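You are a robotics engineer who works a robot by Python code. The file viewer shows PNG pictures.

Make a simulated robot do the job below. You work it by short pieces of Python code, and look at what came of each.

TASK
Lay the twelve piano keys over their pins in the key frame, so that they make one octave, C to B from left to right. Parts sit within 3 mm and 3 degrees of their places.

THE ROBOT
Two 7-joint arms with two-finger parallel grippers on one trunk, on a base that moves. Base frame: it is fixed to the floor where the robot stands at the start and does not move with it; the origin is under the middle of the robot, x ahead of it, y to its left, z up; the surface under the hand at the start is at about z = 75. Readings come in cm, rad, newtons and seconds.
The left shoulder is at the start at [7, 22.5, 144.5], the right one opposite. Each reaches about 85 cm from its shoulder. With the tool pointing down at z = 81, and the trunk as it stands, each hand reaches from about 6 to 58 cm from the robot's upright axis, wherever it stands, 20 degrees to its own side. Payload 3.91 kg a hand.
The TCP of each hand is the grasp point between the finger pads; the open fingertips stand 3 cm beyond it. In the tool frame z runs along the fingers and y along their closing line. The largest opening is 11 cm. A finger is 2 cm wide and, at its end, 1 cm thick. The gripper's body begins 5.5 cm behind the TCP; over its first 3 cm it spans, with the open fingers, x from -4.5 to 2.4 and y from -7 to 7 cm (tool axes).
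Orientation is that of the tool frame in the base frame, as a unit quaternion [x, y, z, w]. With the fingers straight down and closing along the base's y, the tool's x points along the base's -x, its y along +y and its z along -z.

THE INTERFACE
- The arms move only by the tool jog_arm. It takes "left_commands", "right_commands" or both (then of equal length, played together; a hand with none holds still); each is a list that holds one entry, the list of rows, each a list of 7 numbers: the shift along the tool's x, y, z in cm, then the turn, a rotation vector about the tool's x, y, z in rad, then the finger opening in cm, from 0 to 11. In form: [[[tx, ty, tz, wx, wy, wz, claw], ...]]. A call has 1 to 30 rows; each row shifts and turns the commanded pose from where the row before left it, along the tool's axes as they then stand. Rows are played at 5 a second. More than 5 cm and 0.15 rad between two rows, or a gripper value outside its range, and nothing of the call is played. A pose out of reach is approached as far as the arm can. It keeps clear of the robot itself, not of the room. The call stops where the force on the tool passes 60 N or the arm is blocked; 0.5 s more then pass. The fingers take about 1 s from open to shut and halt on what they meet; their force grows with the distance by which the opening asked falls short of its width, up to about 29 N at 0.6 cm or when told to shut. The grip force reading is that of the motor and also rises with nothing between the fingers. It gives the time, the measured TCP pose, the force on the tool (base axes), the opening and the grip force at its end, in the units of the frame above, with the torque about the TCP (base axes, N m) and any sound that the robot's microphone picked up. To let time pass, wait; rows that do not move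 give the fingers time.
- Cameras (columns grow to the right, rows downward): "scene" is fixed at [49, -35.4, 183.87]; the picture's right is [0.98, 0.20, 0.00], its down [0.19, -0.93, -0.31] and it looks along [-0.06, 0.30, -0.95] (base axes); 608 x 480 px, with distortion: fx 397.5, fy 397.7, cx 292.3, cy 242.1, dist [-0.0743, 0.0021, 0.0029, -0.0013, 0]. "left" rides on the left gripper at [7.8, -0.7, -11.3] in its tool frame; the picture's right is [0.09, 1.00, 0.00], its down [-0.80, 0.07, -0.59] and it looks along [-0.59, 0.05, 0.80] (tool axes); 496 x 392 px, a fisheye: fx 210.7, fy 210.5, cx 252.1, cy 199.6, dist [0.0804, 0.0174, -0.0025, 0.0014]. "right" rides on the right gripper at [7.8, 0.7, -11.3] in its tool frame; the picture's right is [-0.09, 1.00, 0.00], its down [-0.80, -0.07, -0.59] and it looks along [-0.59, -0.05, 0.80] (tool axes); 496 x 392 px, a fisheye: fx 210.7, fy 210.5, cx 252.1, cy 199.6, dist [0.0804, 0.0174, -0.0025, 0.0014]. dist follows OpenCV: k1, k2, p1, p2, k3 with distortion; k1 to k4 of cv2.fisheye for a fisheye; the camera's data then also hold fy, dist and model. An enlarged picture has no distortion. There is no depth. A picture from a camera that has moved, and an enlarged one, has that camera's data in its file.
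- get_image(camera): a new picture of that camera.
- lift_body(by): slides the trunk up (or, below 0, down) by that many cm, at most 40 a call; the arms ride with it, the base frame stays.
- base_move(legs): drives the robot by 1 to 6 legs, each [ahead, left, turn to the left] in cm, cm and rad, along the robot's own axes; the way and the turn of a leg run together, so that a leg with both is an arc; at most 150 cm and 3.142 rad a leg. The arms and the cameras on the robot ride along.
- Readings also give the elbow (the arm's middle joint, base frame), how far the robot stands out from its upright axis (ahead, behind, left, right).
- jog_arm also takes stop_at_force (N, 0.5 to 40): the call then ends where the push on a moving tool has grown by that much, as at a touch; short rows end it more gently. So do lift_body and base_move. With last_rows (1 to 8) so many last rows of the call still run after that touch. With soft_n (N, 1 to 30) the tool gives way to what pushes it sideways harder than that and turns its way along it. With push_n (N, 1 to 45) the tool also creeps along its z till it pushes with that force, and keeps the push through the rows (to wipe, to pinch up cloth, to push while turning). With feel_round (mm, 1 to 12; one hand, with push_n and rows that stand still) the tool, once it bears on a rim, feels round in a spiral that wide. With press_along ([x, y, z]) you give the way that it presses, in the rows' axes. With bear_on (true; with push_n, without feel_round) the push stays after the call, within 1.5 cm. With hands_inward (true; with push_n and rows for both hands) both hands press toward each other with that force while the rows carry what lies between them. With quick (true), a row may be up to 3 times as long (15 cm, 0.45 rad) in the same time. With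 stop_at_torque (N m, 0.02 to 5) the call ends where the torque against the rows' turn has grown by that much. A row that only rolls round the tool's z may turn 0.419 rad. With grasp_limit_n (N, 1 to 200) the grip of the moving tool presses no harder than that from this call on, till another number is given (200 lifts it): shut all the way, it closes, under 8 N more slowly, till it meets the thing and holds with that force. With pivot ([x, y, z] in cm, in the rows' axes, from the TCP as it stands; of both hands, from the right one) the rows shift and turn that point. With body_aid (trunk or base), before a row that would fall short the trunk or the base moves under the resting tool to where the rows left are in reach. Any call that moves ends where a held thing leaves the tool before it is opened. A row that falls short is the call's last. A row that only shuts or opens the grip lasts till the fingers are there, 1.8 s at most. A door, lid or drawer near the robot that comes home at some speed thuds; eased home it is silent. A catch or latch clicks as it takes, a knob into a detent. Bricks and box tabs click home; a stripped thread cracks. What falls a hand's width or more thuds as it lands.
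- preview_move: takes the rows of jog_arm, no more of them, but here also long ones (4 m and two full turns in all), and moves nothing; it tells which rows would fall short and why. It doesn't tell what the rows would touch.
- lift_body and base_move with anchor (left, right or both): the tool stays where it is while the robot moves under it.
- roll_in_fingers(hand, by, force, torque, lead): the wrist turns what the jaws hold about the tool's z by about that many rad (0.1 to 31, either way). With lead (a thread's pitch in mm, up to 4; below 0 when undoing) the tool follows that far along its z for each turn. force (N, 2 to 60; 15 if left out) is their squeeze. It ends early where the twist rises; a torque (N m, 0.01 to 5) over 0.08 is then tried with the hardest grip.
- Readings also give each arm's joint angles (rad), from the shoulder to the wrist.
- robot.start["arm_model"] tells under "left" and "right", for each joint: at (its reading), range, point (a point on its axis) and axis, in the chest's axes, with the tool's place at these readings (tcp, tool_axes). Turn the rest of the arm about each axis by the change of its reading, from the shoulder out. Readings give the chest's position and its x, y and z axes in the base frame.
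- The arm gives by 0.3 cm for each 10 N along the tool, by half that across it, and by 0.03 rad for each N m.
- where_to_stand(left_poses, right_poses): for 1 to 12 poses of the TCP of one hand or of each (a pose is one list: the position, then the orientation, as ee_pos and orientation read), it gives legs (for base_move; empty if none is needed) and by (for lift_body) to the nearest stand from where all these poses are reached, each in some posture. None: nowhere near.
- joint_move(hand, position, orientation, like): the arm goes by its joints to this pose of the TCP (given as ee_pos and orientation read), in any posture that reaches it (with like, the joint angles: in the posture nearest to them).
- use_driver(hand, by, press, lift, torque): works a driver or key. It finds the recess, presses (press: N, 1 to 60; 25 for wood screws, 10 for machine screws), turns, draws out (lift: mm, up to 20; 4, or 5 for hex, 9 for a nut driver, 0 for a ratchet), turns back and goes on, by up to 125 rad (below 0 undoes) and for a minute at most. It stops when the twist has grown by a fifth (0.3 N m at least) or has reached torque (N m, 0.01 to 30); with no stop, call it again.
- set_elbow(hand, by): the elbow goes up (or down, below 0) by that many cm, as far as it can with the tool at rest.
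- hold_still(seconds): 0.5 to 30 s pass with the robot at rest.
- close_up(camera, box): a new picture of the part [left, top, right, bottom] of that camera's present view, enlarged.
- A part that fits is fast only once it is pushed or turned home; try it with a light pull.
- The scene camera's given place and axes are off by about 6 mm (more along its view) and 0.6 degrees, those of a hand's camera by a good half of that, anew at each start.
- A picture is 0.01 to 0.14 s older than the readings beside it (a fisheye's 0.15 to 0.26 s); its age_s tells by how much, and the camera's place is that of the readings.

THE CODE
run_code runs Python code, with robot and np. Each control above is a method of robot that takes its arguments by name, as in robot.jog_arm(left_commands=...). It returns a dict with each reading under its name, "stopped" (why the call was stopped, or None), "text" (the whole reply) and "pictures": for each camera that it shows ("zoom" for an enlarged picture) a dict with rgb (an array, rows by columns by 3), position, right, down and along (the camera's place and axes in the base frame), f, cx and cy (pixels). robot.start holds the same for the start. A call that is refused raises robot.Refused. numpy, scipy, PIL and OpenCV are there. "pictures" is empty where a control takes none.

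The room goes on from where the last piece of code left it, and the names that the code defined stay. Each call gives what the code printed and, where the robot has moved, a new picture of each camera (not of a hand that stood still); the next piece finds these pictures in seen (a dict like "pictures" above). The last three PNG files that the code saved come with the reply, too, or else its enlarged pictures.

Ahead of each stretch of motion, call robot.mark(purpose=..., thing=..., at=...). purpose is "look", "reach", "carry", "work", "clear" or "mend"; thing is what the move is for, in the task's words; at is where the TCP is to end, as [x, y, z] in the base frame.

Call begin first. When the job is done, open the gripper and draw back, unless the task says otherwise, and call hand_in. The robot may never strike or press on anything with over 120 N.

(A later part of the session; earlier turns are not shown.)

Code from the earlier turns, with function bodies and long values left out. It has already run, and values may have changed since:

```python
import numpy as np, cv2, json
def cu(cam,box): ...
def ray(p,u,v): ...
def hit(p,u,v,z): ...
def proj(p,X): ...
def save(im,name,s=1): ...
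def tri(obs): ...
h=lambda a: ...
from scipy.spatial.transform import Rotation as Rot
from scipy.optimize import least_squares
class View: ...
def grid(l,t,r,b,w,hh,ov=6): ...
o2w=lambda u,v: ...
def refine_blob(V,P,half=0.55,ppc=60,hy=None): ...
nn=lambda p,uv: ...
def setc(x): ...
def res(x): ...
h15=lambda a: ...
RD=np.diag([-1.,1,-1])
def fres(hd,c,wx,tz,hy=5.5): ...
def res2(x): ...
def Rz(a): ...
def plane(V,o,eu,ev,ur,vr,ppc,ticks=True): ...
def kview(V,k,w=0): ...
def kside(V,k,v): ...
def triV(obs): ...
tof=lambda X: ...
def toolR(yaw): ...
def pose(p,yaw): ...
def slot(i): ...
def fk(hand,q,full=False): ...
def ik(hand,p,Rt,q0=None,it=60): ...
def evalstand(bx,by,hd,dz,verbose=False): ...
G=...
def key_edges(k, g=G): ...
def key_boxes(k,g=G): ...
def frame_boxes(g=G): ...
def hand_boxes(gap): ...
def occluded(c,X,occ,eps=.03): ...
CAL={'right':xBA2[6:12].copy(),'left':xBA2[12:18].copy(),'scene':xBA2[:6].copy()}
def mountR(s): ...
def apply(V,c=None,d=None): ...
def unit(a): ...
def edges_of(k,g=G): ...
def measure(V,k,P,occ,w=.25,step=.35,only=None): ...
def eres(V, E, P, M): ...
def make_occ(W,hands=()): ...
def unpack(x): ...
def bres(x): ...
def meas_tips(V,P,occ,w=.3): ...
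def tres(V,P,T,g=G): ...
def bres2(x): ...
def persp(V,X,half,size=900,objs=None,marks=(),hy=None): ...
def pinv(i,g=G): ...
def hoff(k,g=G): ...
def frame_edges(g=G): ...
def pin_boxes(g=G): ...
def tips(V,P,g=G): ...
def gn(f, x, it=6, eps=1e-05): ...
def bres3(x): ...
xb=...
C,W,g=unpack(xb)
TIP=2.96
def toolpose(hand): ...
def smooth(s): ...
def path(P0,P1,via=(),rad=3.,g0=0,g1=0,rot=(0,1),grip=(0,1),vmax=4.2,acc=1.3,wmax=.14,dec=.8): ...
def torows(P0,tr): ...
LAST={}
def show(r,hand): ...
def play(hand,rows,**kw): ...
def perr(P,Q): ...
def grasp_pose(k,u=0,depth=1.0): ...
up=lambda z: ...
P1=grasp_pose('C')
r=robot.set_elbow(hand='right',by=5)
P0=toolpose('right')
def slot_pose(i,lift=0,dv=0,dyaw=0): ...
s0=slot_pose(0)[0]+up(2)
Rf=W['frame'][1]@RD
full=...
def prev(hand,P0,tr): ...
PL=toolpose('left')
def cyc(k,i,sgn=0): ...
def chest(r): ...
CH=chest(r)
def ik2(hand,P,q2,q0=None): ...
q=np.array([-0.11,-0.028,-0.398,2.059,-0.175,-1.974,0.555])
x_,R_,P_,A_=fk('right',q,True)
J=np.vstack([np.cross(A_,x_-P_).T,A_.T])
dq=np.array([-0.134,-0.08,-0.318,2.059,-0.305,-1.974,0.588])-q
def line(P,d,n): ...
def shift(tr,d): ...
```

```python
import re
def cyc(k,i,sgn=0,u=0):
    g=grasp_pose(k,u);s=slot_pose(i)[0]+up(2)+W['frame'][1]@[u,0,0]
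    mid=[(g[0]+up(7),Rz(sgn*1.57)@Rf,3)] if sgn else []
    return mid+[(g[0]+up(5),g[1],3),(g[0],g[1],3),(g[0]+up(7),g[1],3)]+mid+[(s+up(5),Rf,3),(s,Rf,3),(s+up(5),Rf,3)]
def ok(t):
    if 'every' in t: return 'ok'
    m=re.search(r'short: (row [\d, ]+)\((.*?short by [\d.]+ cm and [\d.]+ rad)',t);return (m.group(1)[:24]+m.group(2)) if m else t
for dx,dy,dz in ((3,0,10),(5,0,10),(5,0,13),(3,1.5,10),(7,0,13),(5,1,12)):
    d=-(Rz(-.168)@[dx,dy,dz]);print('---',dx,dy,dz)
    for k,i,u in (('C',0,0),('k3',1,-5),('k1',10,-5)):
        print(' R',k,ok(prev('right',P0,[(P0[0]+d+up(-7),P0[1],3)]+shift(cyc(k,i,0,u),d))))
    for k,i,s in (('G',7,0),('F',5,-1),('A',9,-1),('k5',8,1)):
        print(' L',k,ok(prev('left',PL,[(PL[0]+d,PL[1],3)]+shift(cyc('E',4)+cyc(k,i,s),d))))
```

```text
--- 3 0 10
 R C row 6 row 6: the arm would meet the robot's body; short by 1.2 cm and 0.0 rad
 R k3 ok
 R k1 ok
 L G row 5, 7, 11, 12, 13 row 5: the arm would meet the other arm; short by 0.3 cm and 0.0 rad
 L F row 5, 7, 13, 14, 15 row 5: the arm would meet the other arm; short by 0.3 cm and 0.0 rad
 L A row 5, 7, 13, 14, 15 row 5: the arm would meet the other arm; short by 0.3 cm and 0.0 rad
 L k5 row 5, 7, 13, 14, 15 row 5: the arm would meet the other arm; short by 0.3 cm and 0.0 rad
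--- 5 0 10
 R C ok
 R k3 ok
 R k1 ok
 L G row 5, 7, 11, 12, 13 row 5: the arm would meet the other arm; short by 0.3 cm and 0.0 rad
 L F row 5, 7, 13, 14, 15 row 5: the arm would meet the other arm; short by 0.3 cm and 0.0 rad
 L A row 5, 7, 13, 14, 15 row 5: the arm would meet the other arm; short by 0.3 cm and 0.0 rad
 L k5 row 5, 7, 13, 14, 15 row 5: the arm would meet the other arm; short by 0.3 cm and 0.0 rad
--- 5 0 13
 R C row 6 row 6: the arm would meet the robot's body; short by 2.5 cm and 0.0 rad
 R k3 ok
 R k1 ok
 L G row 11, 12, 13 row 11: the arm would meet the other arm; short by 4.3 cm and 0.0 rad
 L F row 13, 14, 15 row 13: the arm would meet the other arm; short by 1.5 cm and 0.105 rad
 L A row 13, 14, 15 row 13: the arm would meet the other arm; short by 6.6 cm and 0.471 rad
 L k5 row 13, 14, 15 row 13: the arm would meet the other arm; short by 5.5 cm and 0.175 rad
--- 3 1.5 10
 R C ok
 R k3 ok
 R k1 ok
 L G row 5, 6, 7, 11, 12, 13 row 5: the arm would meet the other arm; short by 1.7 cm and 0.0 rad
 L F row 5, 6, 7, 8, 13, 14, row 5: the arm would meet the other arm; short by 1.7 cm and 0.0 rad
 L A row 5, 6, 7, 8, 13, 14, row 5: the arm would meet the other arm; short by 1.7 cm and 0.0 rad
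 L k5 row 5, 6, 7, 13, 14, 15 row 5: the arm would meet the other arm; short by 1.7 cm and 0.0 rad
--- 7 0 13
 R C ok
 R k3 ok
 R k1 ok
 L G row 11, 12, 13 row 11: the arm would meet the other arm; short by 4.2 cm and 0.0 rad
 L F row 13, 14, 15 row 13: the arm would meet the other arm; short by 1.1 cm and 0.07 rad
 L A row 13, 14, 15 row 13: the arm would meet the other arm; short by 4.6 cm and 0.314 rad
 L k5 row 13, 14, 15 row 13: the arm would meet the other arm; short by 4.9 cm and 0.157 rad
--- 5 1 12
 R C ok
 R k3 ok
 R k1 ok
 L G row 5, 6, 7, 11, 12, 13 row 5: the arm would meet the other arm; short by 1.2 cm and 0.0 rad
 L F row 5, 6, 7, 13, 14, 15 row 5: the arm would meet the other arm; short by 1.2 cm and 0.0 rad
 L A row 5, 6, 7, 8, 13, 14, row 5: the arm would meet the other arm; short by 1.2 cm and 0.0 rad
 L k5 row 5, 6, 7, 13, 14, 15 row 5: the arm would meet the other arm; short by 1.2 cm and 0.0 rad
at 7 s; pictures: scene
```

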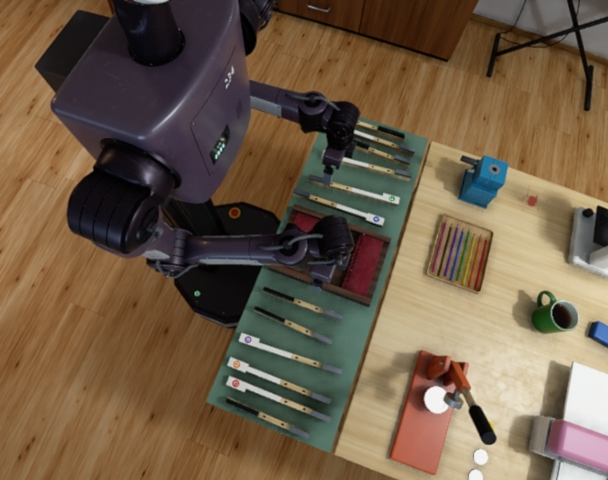

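```python
robot.mark(purpose='reach',thing='piano key C',at=P1[0].tolist())
r=robot.lift_body(by=10);r=robot.base_move(legs=[[6,0,0]]);print(r['text'])
CH=chest(r)
def go(hand,P0,tr,purpose,thing,**kw):
    rows=torows(P0,tr);t=prev(hand,P0,tr if len(tr)<=30 else tr[(len(tr)+1)%2::2])
    if 'every' not in t: print('NOT PLAYED',t);return None
    robot.mark(purpose=purpose,thing=thing,at=[round(float(a),2) for a in tr[-1][0]])
    r=play(hand,rows,**kw);print('rows',len(rows),'err',perr(toolpose(hand),tr[-1]));return r
P0=toolpose('right')
tr=path(P0,P1,[P0[0]+[-1,-5,-11],P1[0]+up(7)],[9,3.5],10.1,3.0,rot=(0,-4),grip=(0,.6))
r=go('right',P0,tr,'reach','piano key C')
```

```text
t: 9.5
left_ee_pos: [55.53, 22.02, 87.12]
left_orientation: [0.085, 0.996, -0.001, -0.002]
left_wrist_force: [-0.2, 0.6, 0.6]
left_torque: [0.01, 0.02, 0.01]
left_finger_gap: 11.02
left_finger_force: 0.1
left_joint angles: [-0.541, -0.014, 0.024, 2.173, 0.012, -1.632, -0.042]
left_elbow: [19.37, 26.72, 105.86]
right_ee_pos: [57.65, -10.46, 95.89]
right_orientation: [0.084, 0.996, -0.001, -0.002]
right_wrist_force: [0.2, 0.1, 0.3]
right_torque: [0.04, -0.04, 0.02]
right_finger_gap: 10.11
right_finger_force: 0.1
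right_joint angles: [-0.129, -0.072, -0.328, 2.063, -0.279, -1.977, 0.576]
right_elbow: [24.26, -15.93, 102.75]
trunk travel left (down, up): [-82.3, 11.7]
robot x, y, heading: [22.52, 4.07, -0.165]
stands out: [42.3, 26.5, 30.3, 28.3]
chest position: [22.85, 3.94, 132.72]
chest axes: [[0.9857, -0.1683, -0.0026], [0.1683, 0.9857, -0.0004], [0.0026, 0.0, 1.0]]
stops so far: 1
right t 13.1 pos [51.21, -41.68, 78.72] F [0.3, 0.1, -0.5] T [-0.02, 0.0, -0.01] gap 3.04 0.0 stop None q [-0.11, -0.051, 0.59, 1.607, -0.272, -1.487, -0.319]
["right joints allow a turn about the tool's z of: [3.316, -4.538]", 'stops so far: 1']
rows 14 err [-0.037  0.102 -0.074  3.155  0.783 -0.277]
at 13 s; pictures: scene, right, left
```

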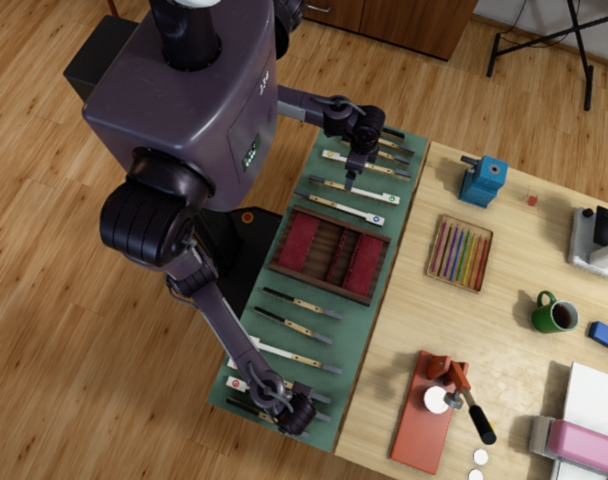

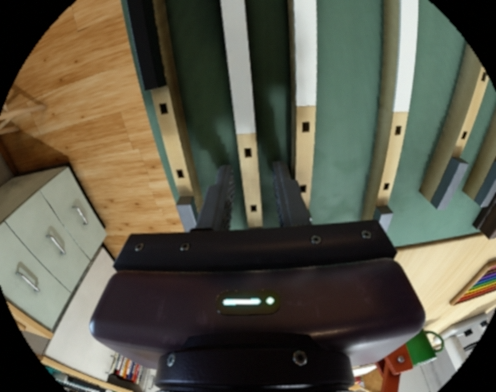

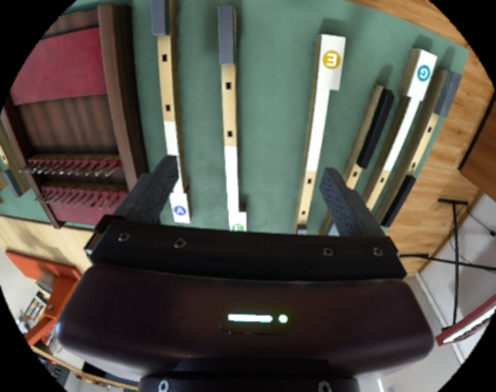

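```python
def snap(hand,wide=False):
    V=View(hand,grid(*((60,0,440,232) if wide else (100,0,404,232)),82,82),LAST.get(hand));apply(V);return V
def dpose(P,d): return P[0]+P[1]@d[:3],P[1]@Rot.from_rotvec(d[3:6]).as_matrix()
def sig(V,d): return .008+d*(.0001 if V.cam=='scene' else .0004)
def fit(V,k,P,occ,prior,ws=(.3,.12,.06),only=None,verbose=True):
    x=np.zeros(6);occ=dict(occ)
    for w in ws:
        Q=dpose(P,x);occ[k]=(Q,frame_boxes() if k=='frame' else key_boxes(k))
        if k=='frame': occ['pins']=(Q,pin_boxes())
        M=measure(V,k,Q,occ,w,only=only);E=edges_of(k);T=meas_tips(V,Q,occ,max(.22,w+.1)) if k=='frame' and V.cam!='scene' else []
        if len(M)<6: print('too few',k);return P
        def f(x):
            Q=dpose(P,x);e,d=eres(V,E,Q,M);a=e/sig(V,d)
            if len(T): e,d=tres(V,Q,T);a=np.r_[a,e/(.004+d*.0002)]
            return a,x/np.array(prior)
        x,cov,(a,b)=gn(f,x,4)
    if verbose: print(' fit',k,'n',len(M),len(T),'med',np.median(np.abs(a)).round(2),'out',int((np.abs(a)>2).sum()),'d',x*[1,1,1,1e3,1e3,1e3],'sd',np.sqrt(np.diag(cov))*[1,1,1,1e3,1e3,1e3])
    return dpose(P,x)
def intool(V,K):
    # fingertip middle in key axes (u, v, w) and the tool's turn against the key, mrad
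    p,R=V.tool;return np.r_[(p+R@[0,0,TIP]-K[0])@K[1],1e3*Rot.from_matrix(K[1].T@R@RD).as_rotvec()]
V=snap('right');occ=make_occ(W,[(V.tool,3.04)])
for k in ('C','D','k3'):
    K=fit(V,k,W[k],occ,[.3,.3,.3,.002,.002,.004]);print(intool(V,K))
VC0=V
save(persp(V,W['C'][0]+[-2,0,0],5,1000,W,marks=[V.tool[0]+V.tool[1]@[sx*.94,sy*1.5,2.943] for sx in(1,-1) for sy in(1,-1)]),'a.png')
```

```text
fit C n 104 0 med 0.3 out 0 d [ 0.115 -0.071 -0.027  0.09  -0.039  0.923] sd [0.012 0.003 0.023 1.998 1.733 0.355]
[-0.154  0.183 -1.047  3.065  0.822 -1.2  ]
 fit D n 82 0 med 0.14 out 2 d [ 0.128 -0.023 -0.195 -0.139 -0.315  2.506] sd [0.011 0.01  0.038 1.997 1.946 0.661]
[ 1.399 -3.832 -0.88   3.295  1.093 -3.964]
 fit k3 n 85 0 med 0.26 out 2 d [ 0.119 -0.118 -0.079  0.978 -0.428  0.369] sd [0.011 0.013 0.028 1.892 1.847 0.938]
[ 3.475  5.449 -1.002  2.174  1.248 16.868]
at 13 s; pictures: a.png
```

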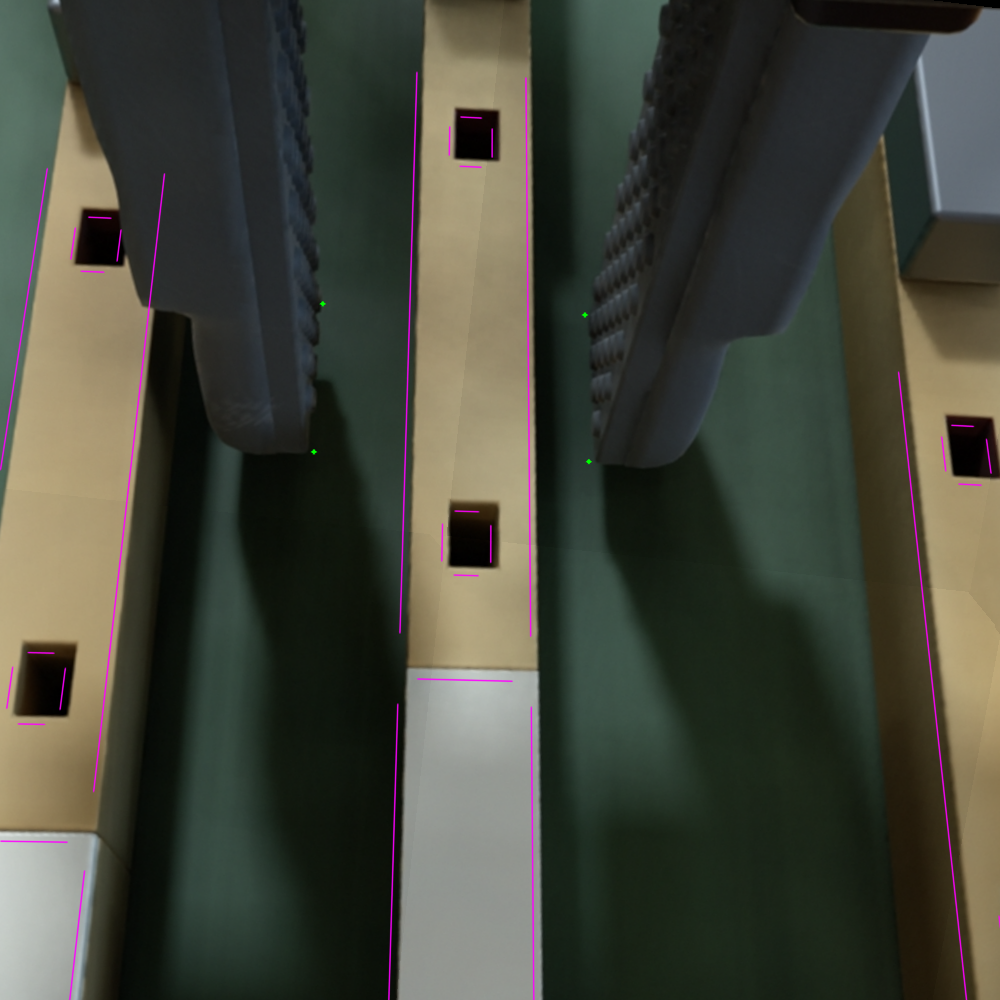

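```python
fc=cu('right',[212,135,292,215]);save(fc['rgb'][100:300],'a.png',3)
fres0=fres
def fres(hd,c,wx,tz): return fres0(hd,c,wx,tz,5.6)
xb,cov,(ra,rb)=gn(bres3,xb,4)
C,W,g=unpack(xb);G.update(g);CAL.update({k:v.copy() for k,v in C.items()})
print(xb[:18].reshape(-1,6)*[1,1,1,1e3,1e3,1e3]);print({k:round(float(v),3) for k,v in G.items()});print(xb[90:95],xb[-2:],rb[-18:])
ZT=xb[90];TIP=xb[-1]+.02;apply(V);occ=make_occ(W,[(V.tool,3.04)])
K=fit(V,'C',W['C'],occ,[.3,.3,.3,.002,.002,.004]);print(intool(V,K))
mk=[V.tool[0]+V.tool[1]@[sx*xb[-2],sy*1.61,xb[-1]] for sx in(1,-1) for sy in(1,-1)]
im=persp(V,W['C'][0]+[-1,0,0],2.6,1200,{'C':K},marks=mk,hy=1.6);save((255*(im/255.)**.6).astype(np.uint8),'b.png')
```

```text
[[-0.14  -0.355  1.331  9.12   4.104  5.321]
 [-0.106 -0.073 -0.646  3.089  1.239 -4.961]
 [ 0.094 -0.068  0.351 -0.898 -1.661 -2.221]]
{'p': 1.378, 'dh': 4.889, 'hw': 0.627, 'uF': -18.018, 'uH': -13.007, 'uW': -3.851, 'uB': 9.45, 'hl': 0.342, 'hv': 0.24, 'H': 2.0, 'uL': 4.55, 'hL': 1.2, 'wL': 0.6, 'uK': -12.9, 'uK2': -3.95, 'bw': 0.55, 'tw': 0.434, 'hK': 1.146, 'hh': 1.121, 'fw': 8.351, 'f0': -17.202, 'f1': -10.539, 'fz': -1.001, 'b0': -2.934, 'b1': -1.956, 'r0': 1.655, 'r1': 8.415, 'pr': 0.18, 'ph': 2.679, 'le': 1.377, 'la': -0.195, 'W': 2.346}
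[77.098 57.391 -1.858 -0.168 77.885] [0.957 2.978] [ 0.61   0.272 -0.399 -0.313 -0.445 -0.314 -0.029 -0.385 -0.091  0.585 -0.214  0.276  0.016 -0.903  0.467  0.649 -0.434 -0.216]
 fit C n 102 0 med 0.3 out 0 d [ 0.112 -0.065 -0.031  0.087 -0.063  0.884] sd [0.012 0.003 0.023 1.998 1.732 0.366]
[-0.006  0.173 -1.314  3.068  0.846 -1.289]
at 13 s; pictures: a.png, b.png
```

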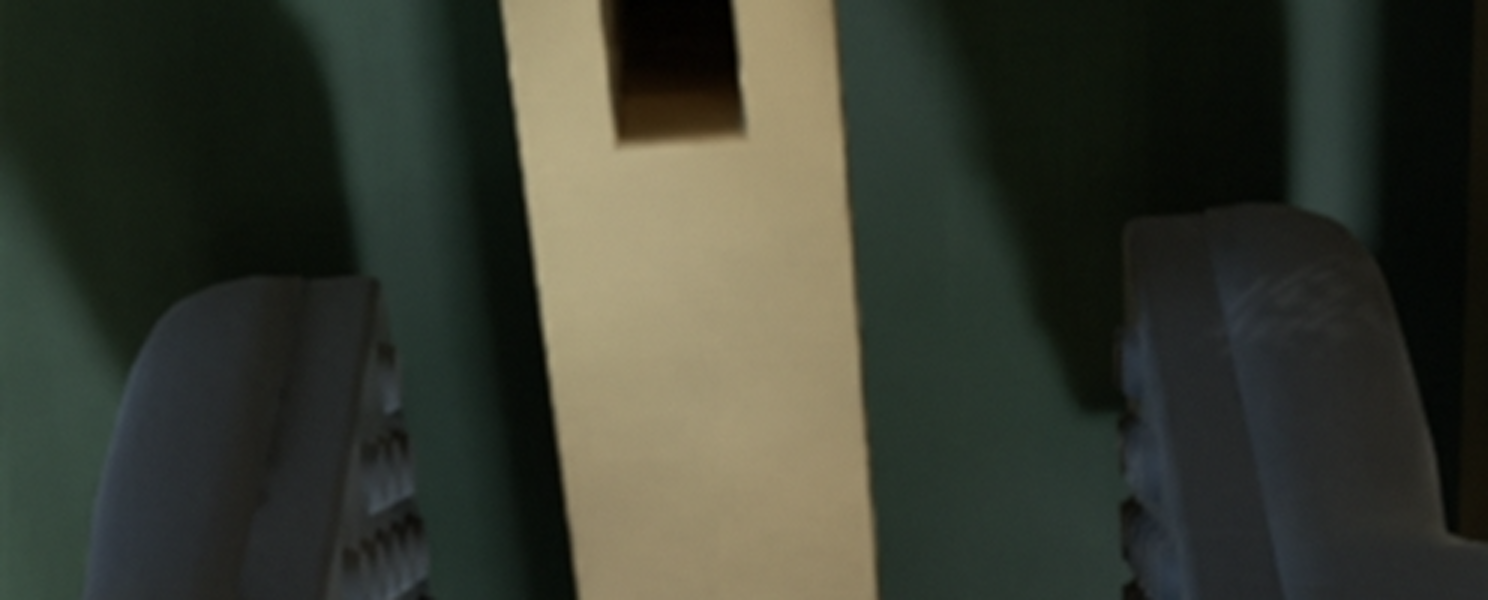

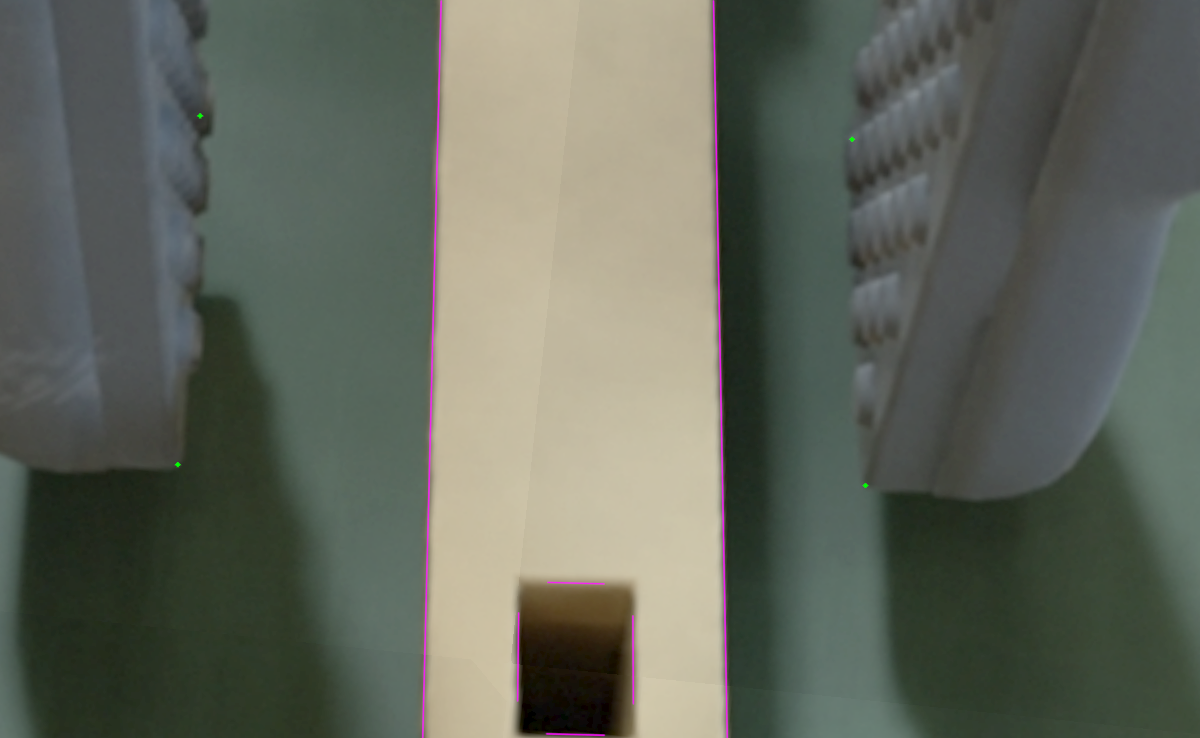

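```python
P0=toolpose('right');Pg=(P0[0]+K[1]@[0,-.17,.35],P0[1])
r=go('right',P0,[(Pg[0],Pg[1],2.4),(Pg[0],Pg[1],0)],'reach','piano key C')
V=snap('right');occ=make_occ(W,[(V.tool,1.25)]);K=fit(V,'C',K,occ,[.3,.3,.3,.002,.004,.01]);print(intool(V,K))
robot.mark(purpose='carry',thing='piano key C',at=(slot_pose(0)[0]+up(2)).tolist())
r=robot.lift_body(by=8.7);print(r['text']);LAST['right']=r;CH=chest(r)
```

```text
right t 13.9 pos [51.22, -41.85, 79.06] F [-0.3, 0.4, 0.2] T [-0.03, 0.07, 0.02] gap 1.14 28.4 stop None q [-0.105, -0.051, 0.599, 1.614, -0.278, -1.499, -0.326]
["right joints allow a turn about the tool's z of: [3.491, -4.538]", 'stops so far: 1']
rows 2 err [ 0.076 -0.025 -0.073  0.314 -0.978  0.453]
 fit C n 83 0 med 0.17 out 0 d [ 0.057 -0.028 -0.105  0.046 -1.793 -0.933] sd [0.013 0.003 0.025 1.999 2.629 0.443]
[ 0.015  0.007 -0.931  3.336  1.663  0.095]
t: 15.6
left_ee_pos: [55.35, 21.94, 95.73]
left_orientation: [0.085, 0.996, 0.0, -0.002]
left_wrist_force: [0.4, -0.8, -0.3]
left_torque: [-0.04, 0.02, -0.01]
left_finger_gap: 11.02
left_finger_force: 0.1
left_joint angles: [-0.541, -0.016, 0.026, 2.169, 0.009, -1.632, -0.038]
left_elbow: [19.41, 26.64, 114.76]
right_ee_pos: [51.21, -42.02, 87.64]
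right_orientation: [0.084, 0.996, 0.002, -0.001]
right_wrist_force: [-0.1, 0.3, -0.4]
right_torque: [-0.02, 0.0, 0.0]
right_finger_gap: 1.13
right_finger_force: 29.0
right_joint angles: [-0.108, -0.056, 0.59, 1.618, -0.223, -1.497, -0.37]
right_elbow: [24.29, -18.55, 111.57]
trunk travel left (down, up): [-91.0, 3.0]
robot x, y, heading: [22.5, 4.07, -0.165]
stands out: [40.8, 26.5, 30.2, 46.1]
chest position: [22.78, 4.03, 141.57]
chest axes: [[0.9857, -0.1683, -0.0018], [0.1683, 0.9857, 0.0006], [0.0017, -0.0009, 1.0]]
stops so far: 1
at 16 s; pictures: scene, right, left, 248_zoom.png, 249_zoom.png, 250_zoom.png
```

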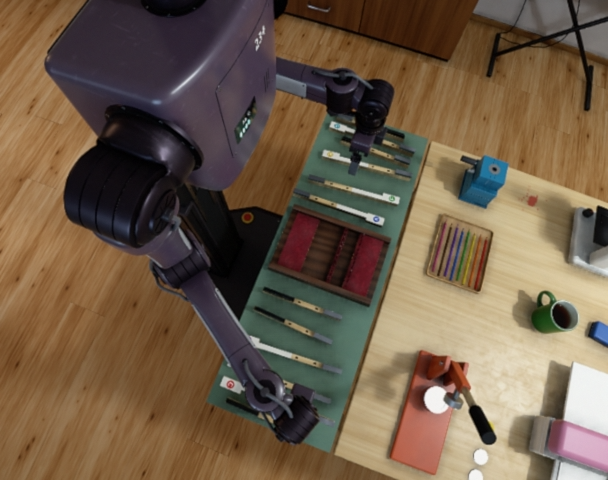

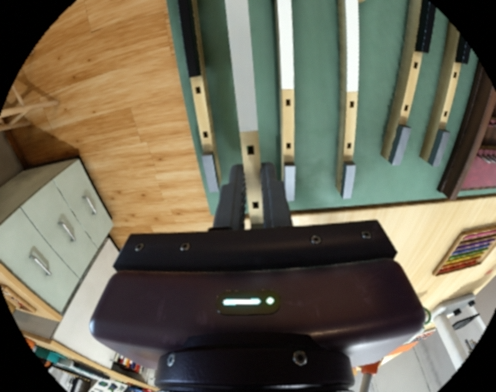

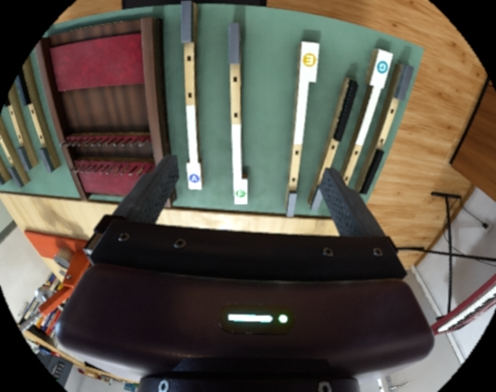

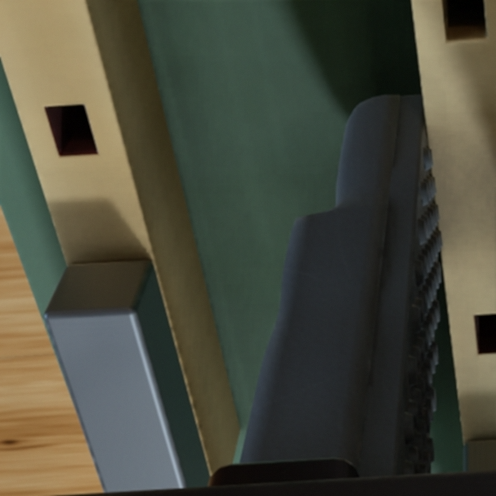

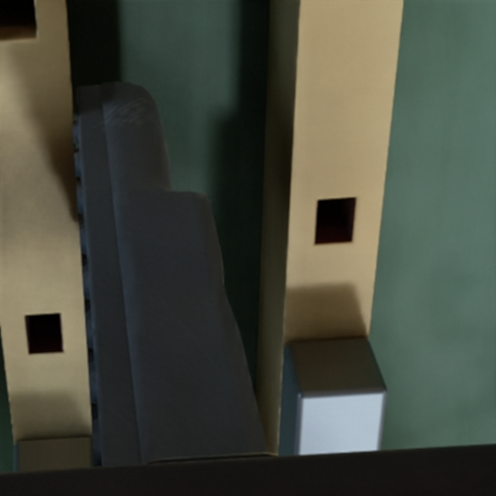

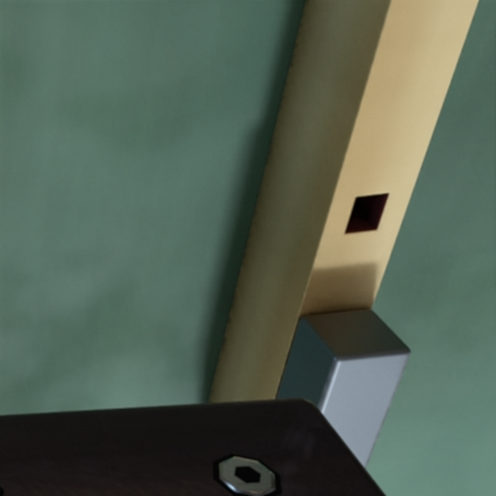

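```python
def rel(A,B): return A[1].T@(B[0]-A[0]),A[1].T@B[1]
def mul(A,B): return A[0]+A[1]@B[0],A[1]@B[1]
def inv(A): return -A[1].T@A[0],A[1].T
INH={'right':rel(V.tool,K)}
def held(V,k,verbose=True):
    hand=V.cam;K=mul(V.tool,INH[hand]);Wk=dict(W);Wk[k]=K;occ=make_occ(Wk,[(V.tool,1.25)])
    K=fit(V,k,K,occ,[.2,.1,.2,.003,.02,.01],verbose=verbose);INH[hand]=rel(V.tool,K);print(' in tool',intool(V,K));return K
V=snap('right');K=held(V,'C')
P0=V.tool;P1=mul(slot_pose(0,3.3),inv(INH['right']))
tr=path(P0,P1,[P1[0]+up(2.5)],2.4,0,0)
r=go('right',P0,tr,'carry','piano key C')
def kerr(F,K,i):
    d=rel(F,K);return np.r_[d[0]-[0,pinv(i),G['H']],1e3*Rot.from_matrix(d[1]).as_rotvec()]
def look(hand,k,i):
    V=snap(hand);K=held(V,k);Wk=dict(W);Wk[k]=K;occ=make_occ(Wk,[(V.tool,1.25)])
    F=fit(V,'frame',W['frame'],occ,[.3,.3,.3,.003,.003,.005]);e=kerr(F,K,i);print(' key vs slot',e);return V,K,F
if r:
    V,K,F=look('right','C',0)
    save(persp(V,K[0]+[-3,0,-3],9,1200,{'C':K,'frame':F}),'a.png')
    VL=View('left',grid(60,0,220,200,82,82));apply(VL);save(persp(VL,K[0]+[-4,0,-3],14,1200,{'C':K,'frame':F}),'b.png')
```

```text
fit C n 78 0 med 0.21 out 0 d [ 0.012  0.01  -0.021  0.082 -4.894  0.571] sd [0.013 0.004 0.026 2.996 3.47  0.46 ]
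 in tool [-0.002 -0.003 -0.91   3.255  6.556 -0.484]
right t 19.6 pos [58.57, 5.86, 85.27] F [0.1, 0.0, -1.3] T [-0.02, 0.01, 0.09] gap 1.13 28.5 stop None q [0.072, -0.124, -0.815, 1.267, 0.171, -1.403, 0.653]
["right joints allow a turn about the tool's z of: [0.0, -6.109]", 'stops so far: 1']
rows 16 err [-0.232  0.266 -0.109  1.629 -5.01  -0.239]
 fit C n 84 0 med 0.19 out 0 d [ 0.004 -0.002  0.003  0.079  1.548 -0.068] sd [0.013 0.003 0.025 2.996 3.442 0.446]
 in tool [-0.004 -0.002 -0.913  3.176  5.009 -0.414]
 fit frame n 199 13 med 0.32 out 0 d [-0.017 -0.03  -0.126  1.461 -0.399  0.125] sd [0.002 0.004 0.006 0.714 0.756 0.315]
 key vs slot [-0.199  0.305  3.308  0.246 -3.063 -0.429]
at 20 s; pictures: scene, right, a.png, b.png
```

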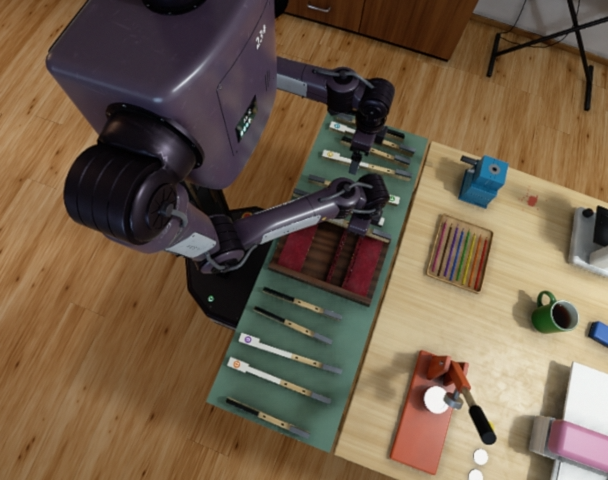

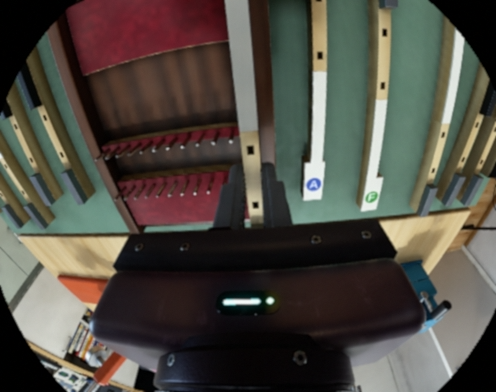

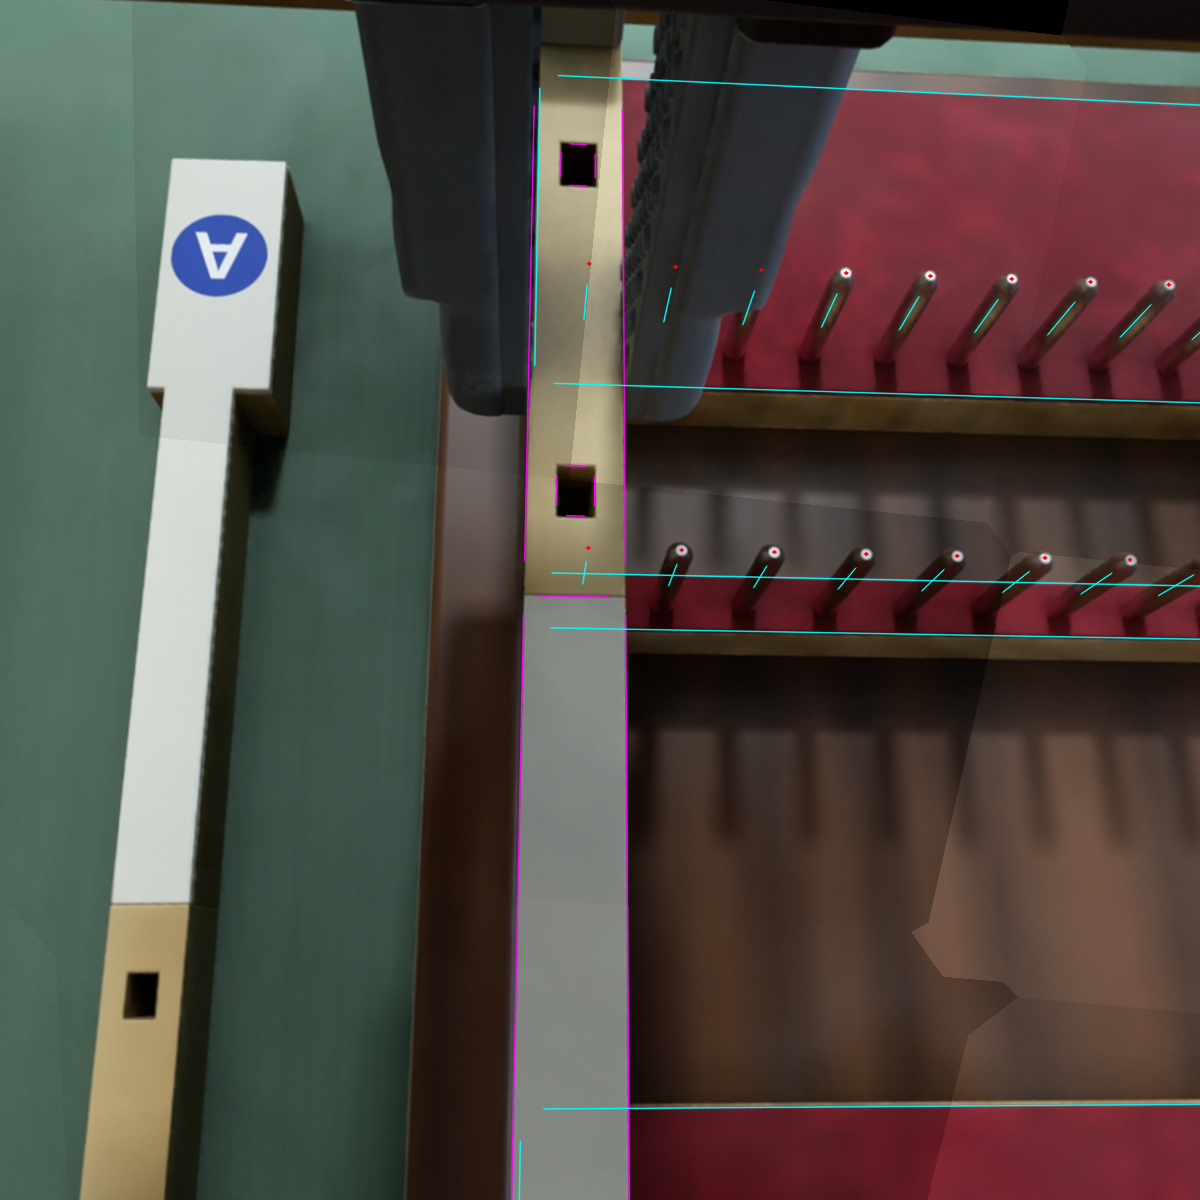

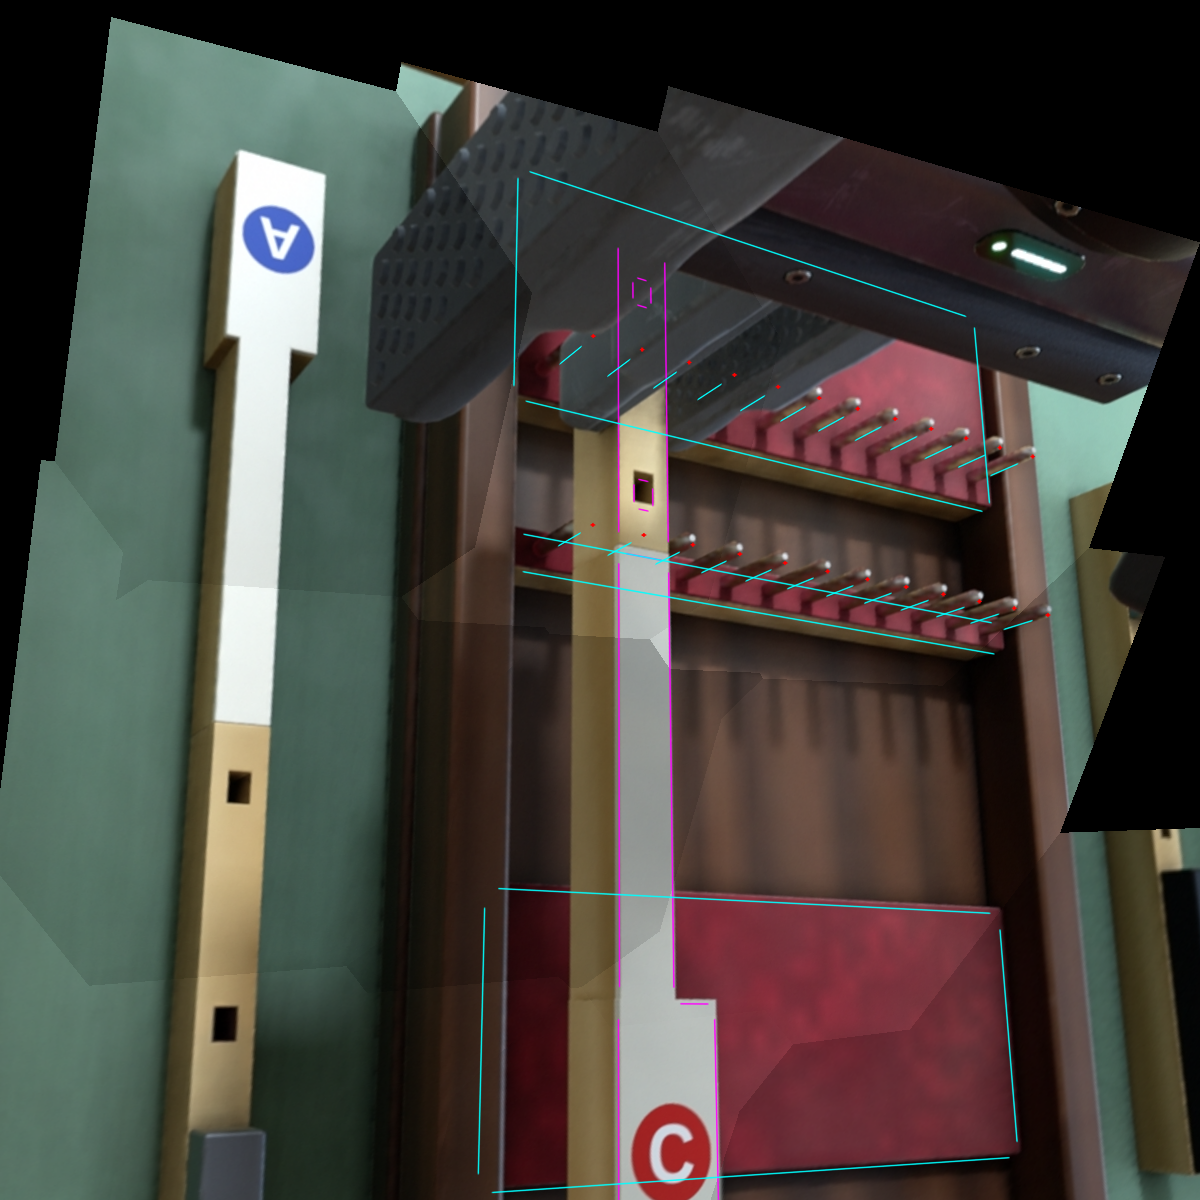

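```python
def target(V,K,F,i,lift,dv=0,dyaw=0,tilt=0.,du=0):
    # tool pose that brings the held key to its slot, from one picture
    d=rel(F,K);rv=Rot.from_matrix(d[1]).as_rotvec()
    Kt=mul(F,(np.array([du,pinv(i)+dv,G['H']+lift]),Rot.from_rotvec([rv[0]*(1-tilt),rv[1]*(1-tilt),dyaw]).as_matrix()))
    return mul(Kt,inv(rel(V.tool,K)))
def lin(P0,P1,n,g):
    rv=Rot.from_matrix(P1[1]@P0[1].T).as_rotvec()
    return [(P0[0]+(P1[0]-P0[0])*t,Rot.from_rotvec(rv*t).as_matrix()@P0[1],g) for t in np.arange(1,n+1)/n]
print(perr(toolpose('right'),V.tool))
P1=target(V,K,F,0,2.88)
r=go('right',V.tool,lin(V.tool,P1,2,0),'carry','piano key C')
V,K,F=look('right','C',0)
save(persp(V,K[0]+[-3,0,-3],6,600,{'C':K,'frame':F}),'a.png')
```

```text
[0. 0. 0. 0. 0. 0.]
right t 20.3 pos [58.64, 5.57, 84.78] F [0.9, 0.3, -1.5] T [0.0, -0.01, 0.02] gap 1.13 28.7 stop None q [0.072, -0.122, -0.805, 1.26, 0.166, -1.393, 0.648]
["right joints allow a turn about the tool's z of: [0.0, -6.109]", 'stops so far: 1']
rows 2 err [ 0.1   -0.166 -0.046 -1.929  0.791 -0.949]
 fit C n 84 0 med 0.2 out 0 d [-0.015  0.002  0.029  0.078  4.593 -0.481] sd [0.013 0.003 0.025 2.996 3.434 0.446]
 in tool [ 0.015 -0.004 -0.942  3.098  0.416  0.074]
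 fit frame n 197 12 med 0.32 out 1 d [ 0.15  -0.188 -0.292  0.407 -0.133 -1.023] sd [0.002 0.004 0.006 0.728 0.781 0.328]
 key vs slot [-0.093 -0.015  3.036 -0.55   2.053 -0.282]
at 20 s; pictures: scene, right, a.png
```

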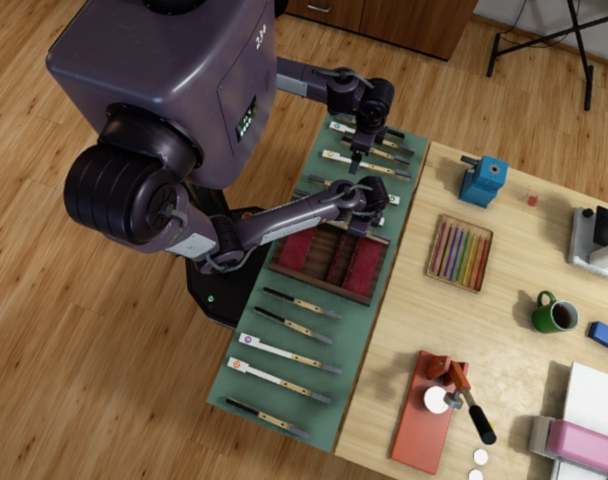

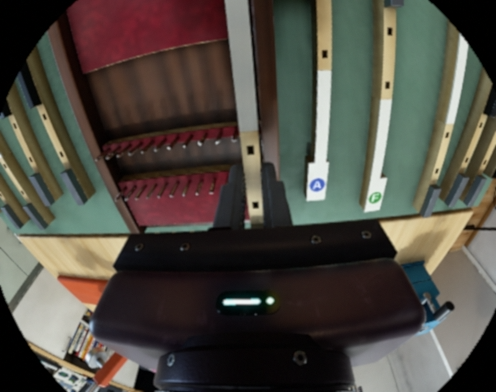

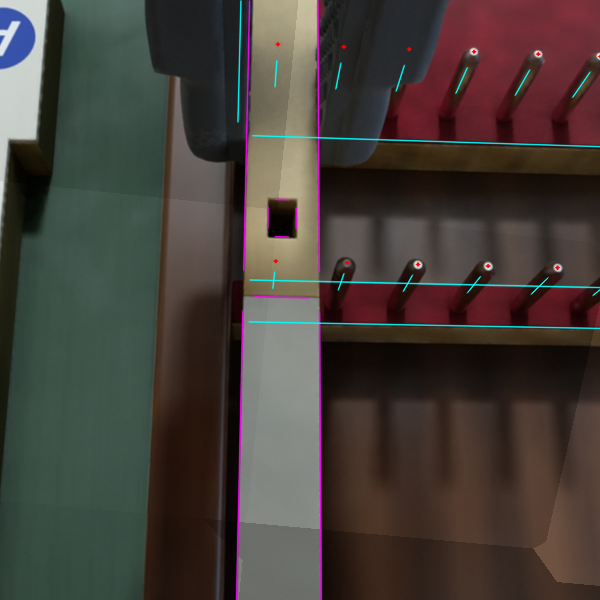

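```python
print(robot.get_image(camera='right')['text'],[t['age_s'] for t in V.tiles])
V,K,F=look('right','C',0)
r=robot.hold_still(seconds=0.5);show(r,'right')
V,K,F=look('right','C',0)
save(persp(V,K[0]+[-3,0,-3],6,300,{'C':K,'frame':F}),'a.png')
```

```text
taken [0.177, 0.177, 0.177, 0.177, 0.177, 0.177, 0.177, 0.177, 0.177, 0.177, 0.177, 0.177]
 fit C n 84 0 med 0.19 out 0 d [-0.     0.     0.     0.084  0.195 -0.002] sd [0.013 0.003 0.025 2.996 3.434 0.445]
 in tool [ 0.015 -0.004 -0.942  3.014  0.222  0.077]
 fit frame n 196 12 med 0.33 out 2 d [ 0.15  -0.188 -0.292  0.368 -0.141 -1.006] sd [0.002 0.004 0.006 0.722 0.772 0.329]
 key vs slot [-0.093 -0.015  3.037 -0.428  2.256 -0.301]
right t 20.8 pos [58.63, 5.58, 84.79] F [0.7, 0.0, -0.9] T [-0.03, 0.0, 0.01] gap 1.13 28.9 stop None q [0.072, -0.122, -0.806, 1.26, 0.168, -1.393, 0.648]
['stops so far: 1']
 fit C n 84 0 med 0.21 out 0 d [ 0.    -0.    -0.001  0.088 -0.335  0.017] sd [0.013 0.003 0.025 2.996 3.436 0.447]
 in tool [ 0.015 -0.004 -0.941  2.926  0.556  0.059]
 fit frame n 193 12 med 0.3 out 0 d [ 0.117 -0.091 -0.193  0.169 -0.366 -1.016] sd [0.002 0.004 0.006 0.722 0.76  0.333]
 key vs slot [-0.056 -0.096  2.942 -0.188  1.681 -0.605]
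at 21 s; pictures: scene, a.png
```

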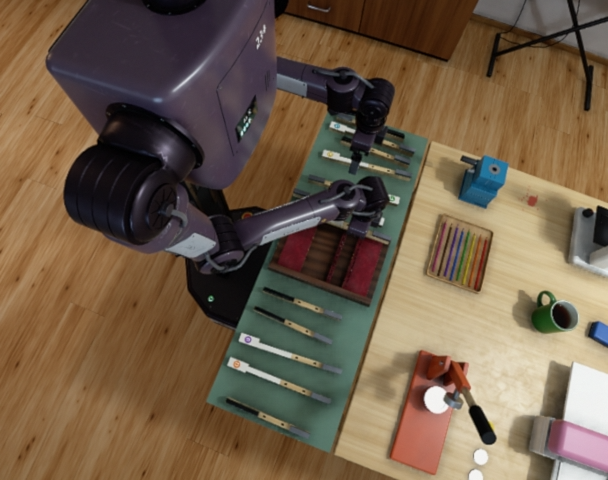

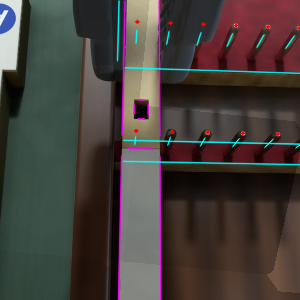

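```python
def still(tr,n=1): return tr+[tr[-1]]*n
Pa=target(V,K,F,0,2.8);Pb=target(V,K,F,0,1.6)
r=go('right',V.tool,still(lin(V.tool,Pa,1,0)+lin(Pa,Pb,4,0),1),'carry','piano key C',stop_at_force=4)
V,K,F=look('right','C',0)
save(persp(V,K[0]+[-1,0,-1],5,700,{'C':K,'frame':F}),'a.png')
```

```text
right t 22.4 pos [58.69, 5.52, 83.4] F [0.2, 0.5, 0.0] T [0.02, 0.02, 0.0] gap 1.13 29.2 stop None q [0.087, -0.124, -0.801, 1.206, 0.087, -1.353, 0.723]
["right joints allow a turn about the tool's z of: [0.0, -6.109]", 'stops so far: 1']
rows 6 err [-0.175  0.052  0.085 -0.94   1.039  0.027]
 fit C n 84 0 med 0.2 out 0 d [-0.001 -0.     0.002  0.084  0.347 -0.   ] sd [0.013 0.003 0.025 2.996 3.435 0.446]
 in tool [ 0.016 -0.004 -0.944  2.842  0.21   0.06 ]
 fit frame n 184 12 med 0.34 out 4 d [ 0.039 -0.034 -0.039  0.787 -1.217 -0.466] sd [0.002 0.004 0.006 0.834 0.838 0.339]
 key vs slot [-0.093 -0.005  1.529 -1.662  3.916 -0.524]
at 22 s; pictures: scene, right, a.png
```

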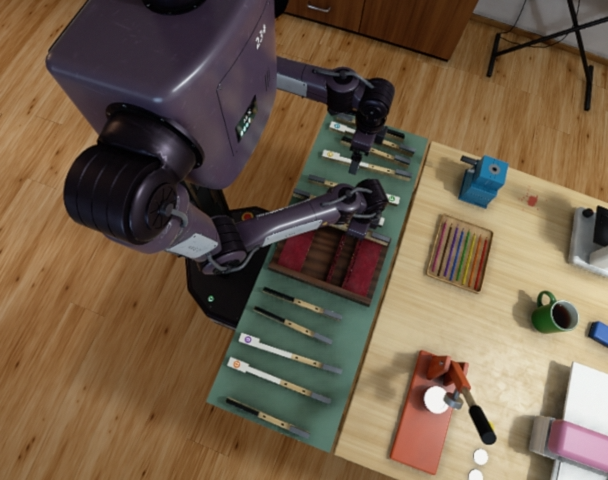

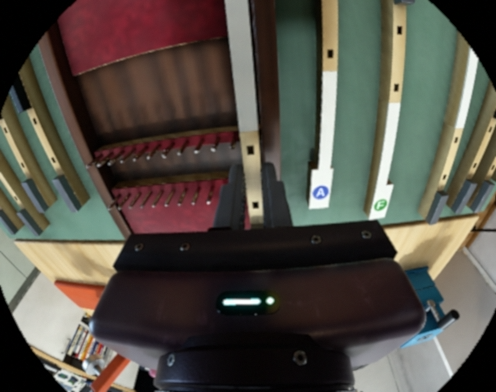

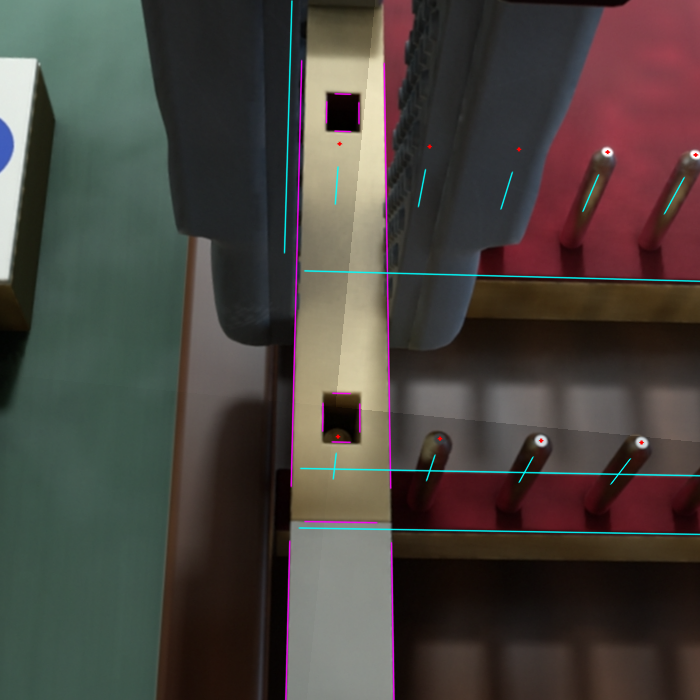

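```python
Pb=target(V,K,F,0,0.05)
r=go('right',V.tool,still(lin(V.tool,Pb,4,0),1),'carry','piano key C',stop_at_force=4)
V,K,F=look('right','C',0)
save(persp(V,K[0]+[-1,0,-1],5,700,{'C':K,'frame':F}),'a.png')
```

```text
right t 23.7 pos [58.82, 5.54, 81.87] F [-0.2, -1.3, -0.4] T [-0.02, 0.03, 0.05] gap 1.13 29.4 stop None q [0.113, -0.127, -0.803, 1.138, 0.012, -1.307, 0.798]
["right joints allow a turn about the tool's z of: [0.0, -6.109]", 'stops so far: 1']
rows 5 err [ 0.069  0.208 -0.052 -1.306  0.245  0.543]
 fit C n 73 0 med 0.16 out 1 d [ 0.003  0.001 -0.013  0.05   2.167  0.289] sd [0.014 0.004 0.029 2.997 4.066 0.48 ]
 in tool [ 0.015 -0.004 -0.93   2.792 -1.958 -0.225]
 fit frame n 168 12 med 0.28 out 3 d [ 0.105  0.116 -0.035 -0.189 -1.497  0.329] sd [0.002 0.004 0.005 0.776 0.784 0.356]
 key vs slot [ 0.012  0.054 -0.012 -1.939  6.609  0.035]
at 24 s; pictures: scene, right, a.png
```

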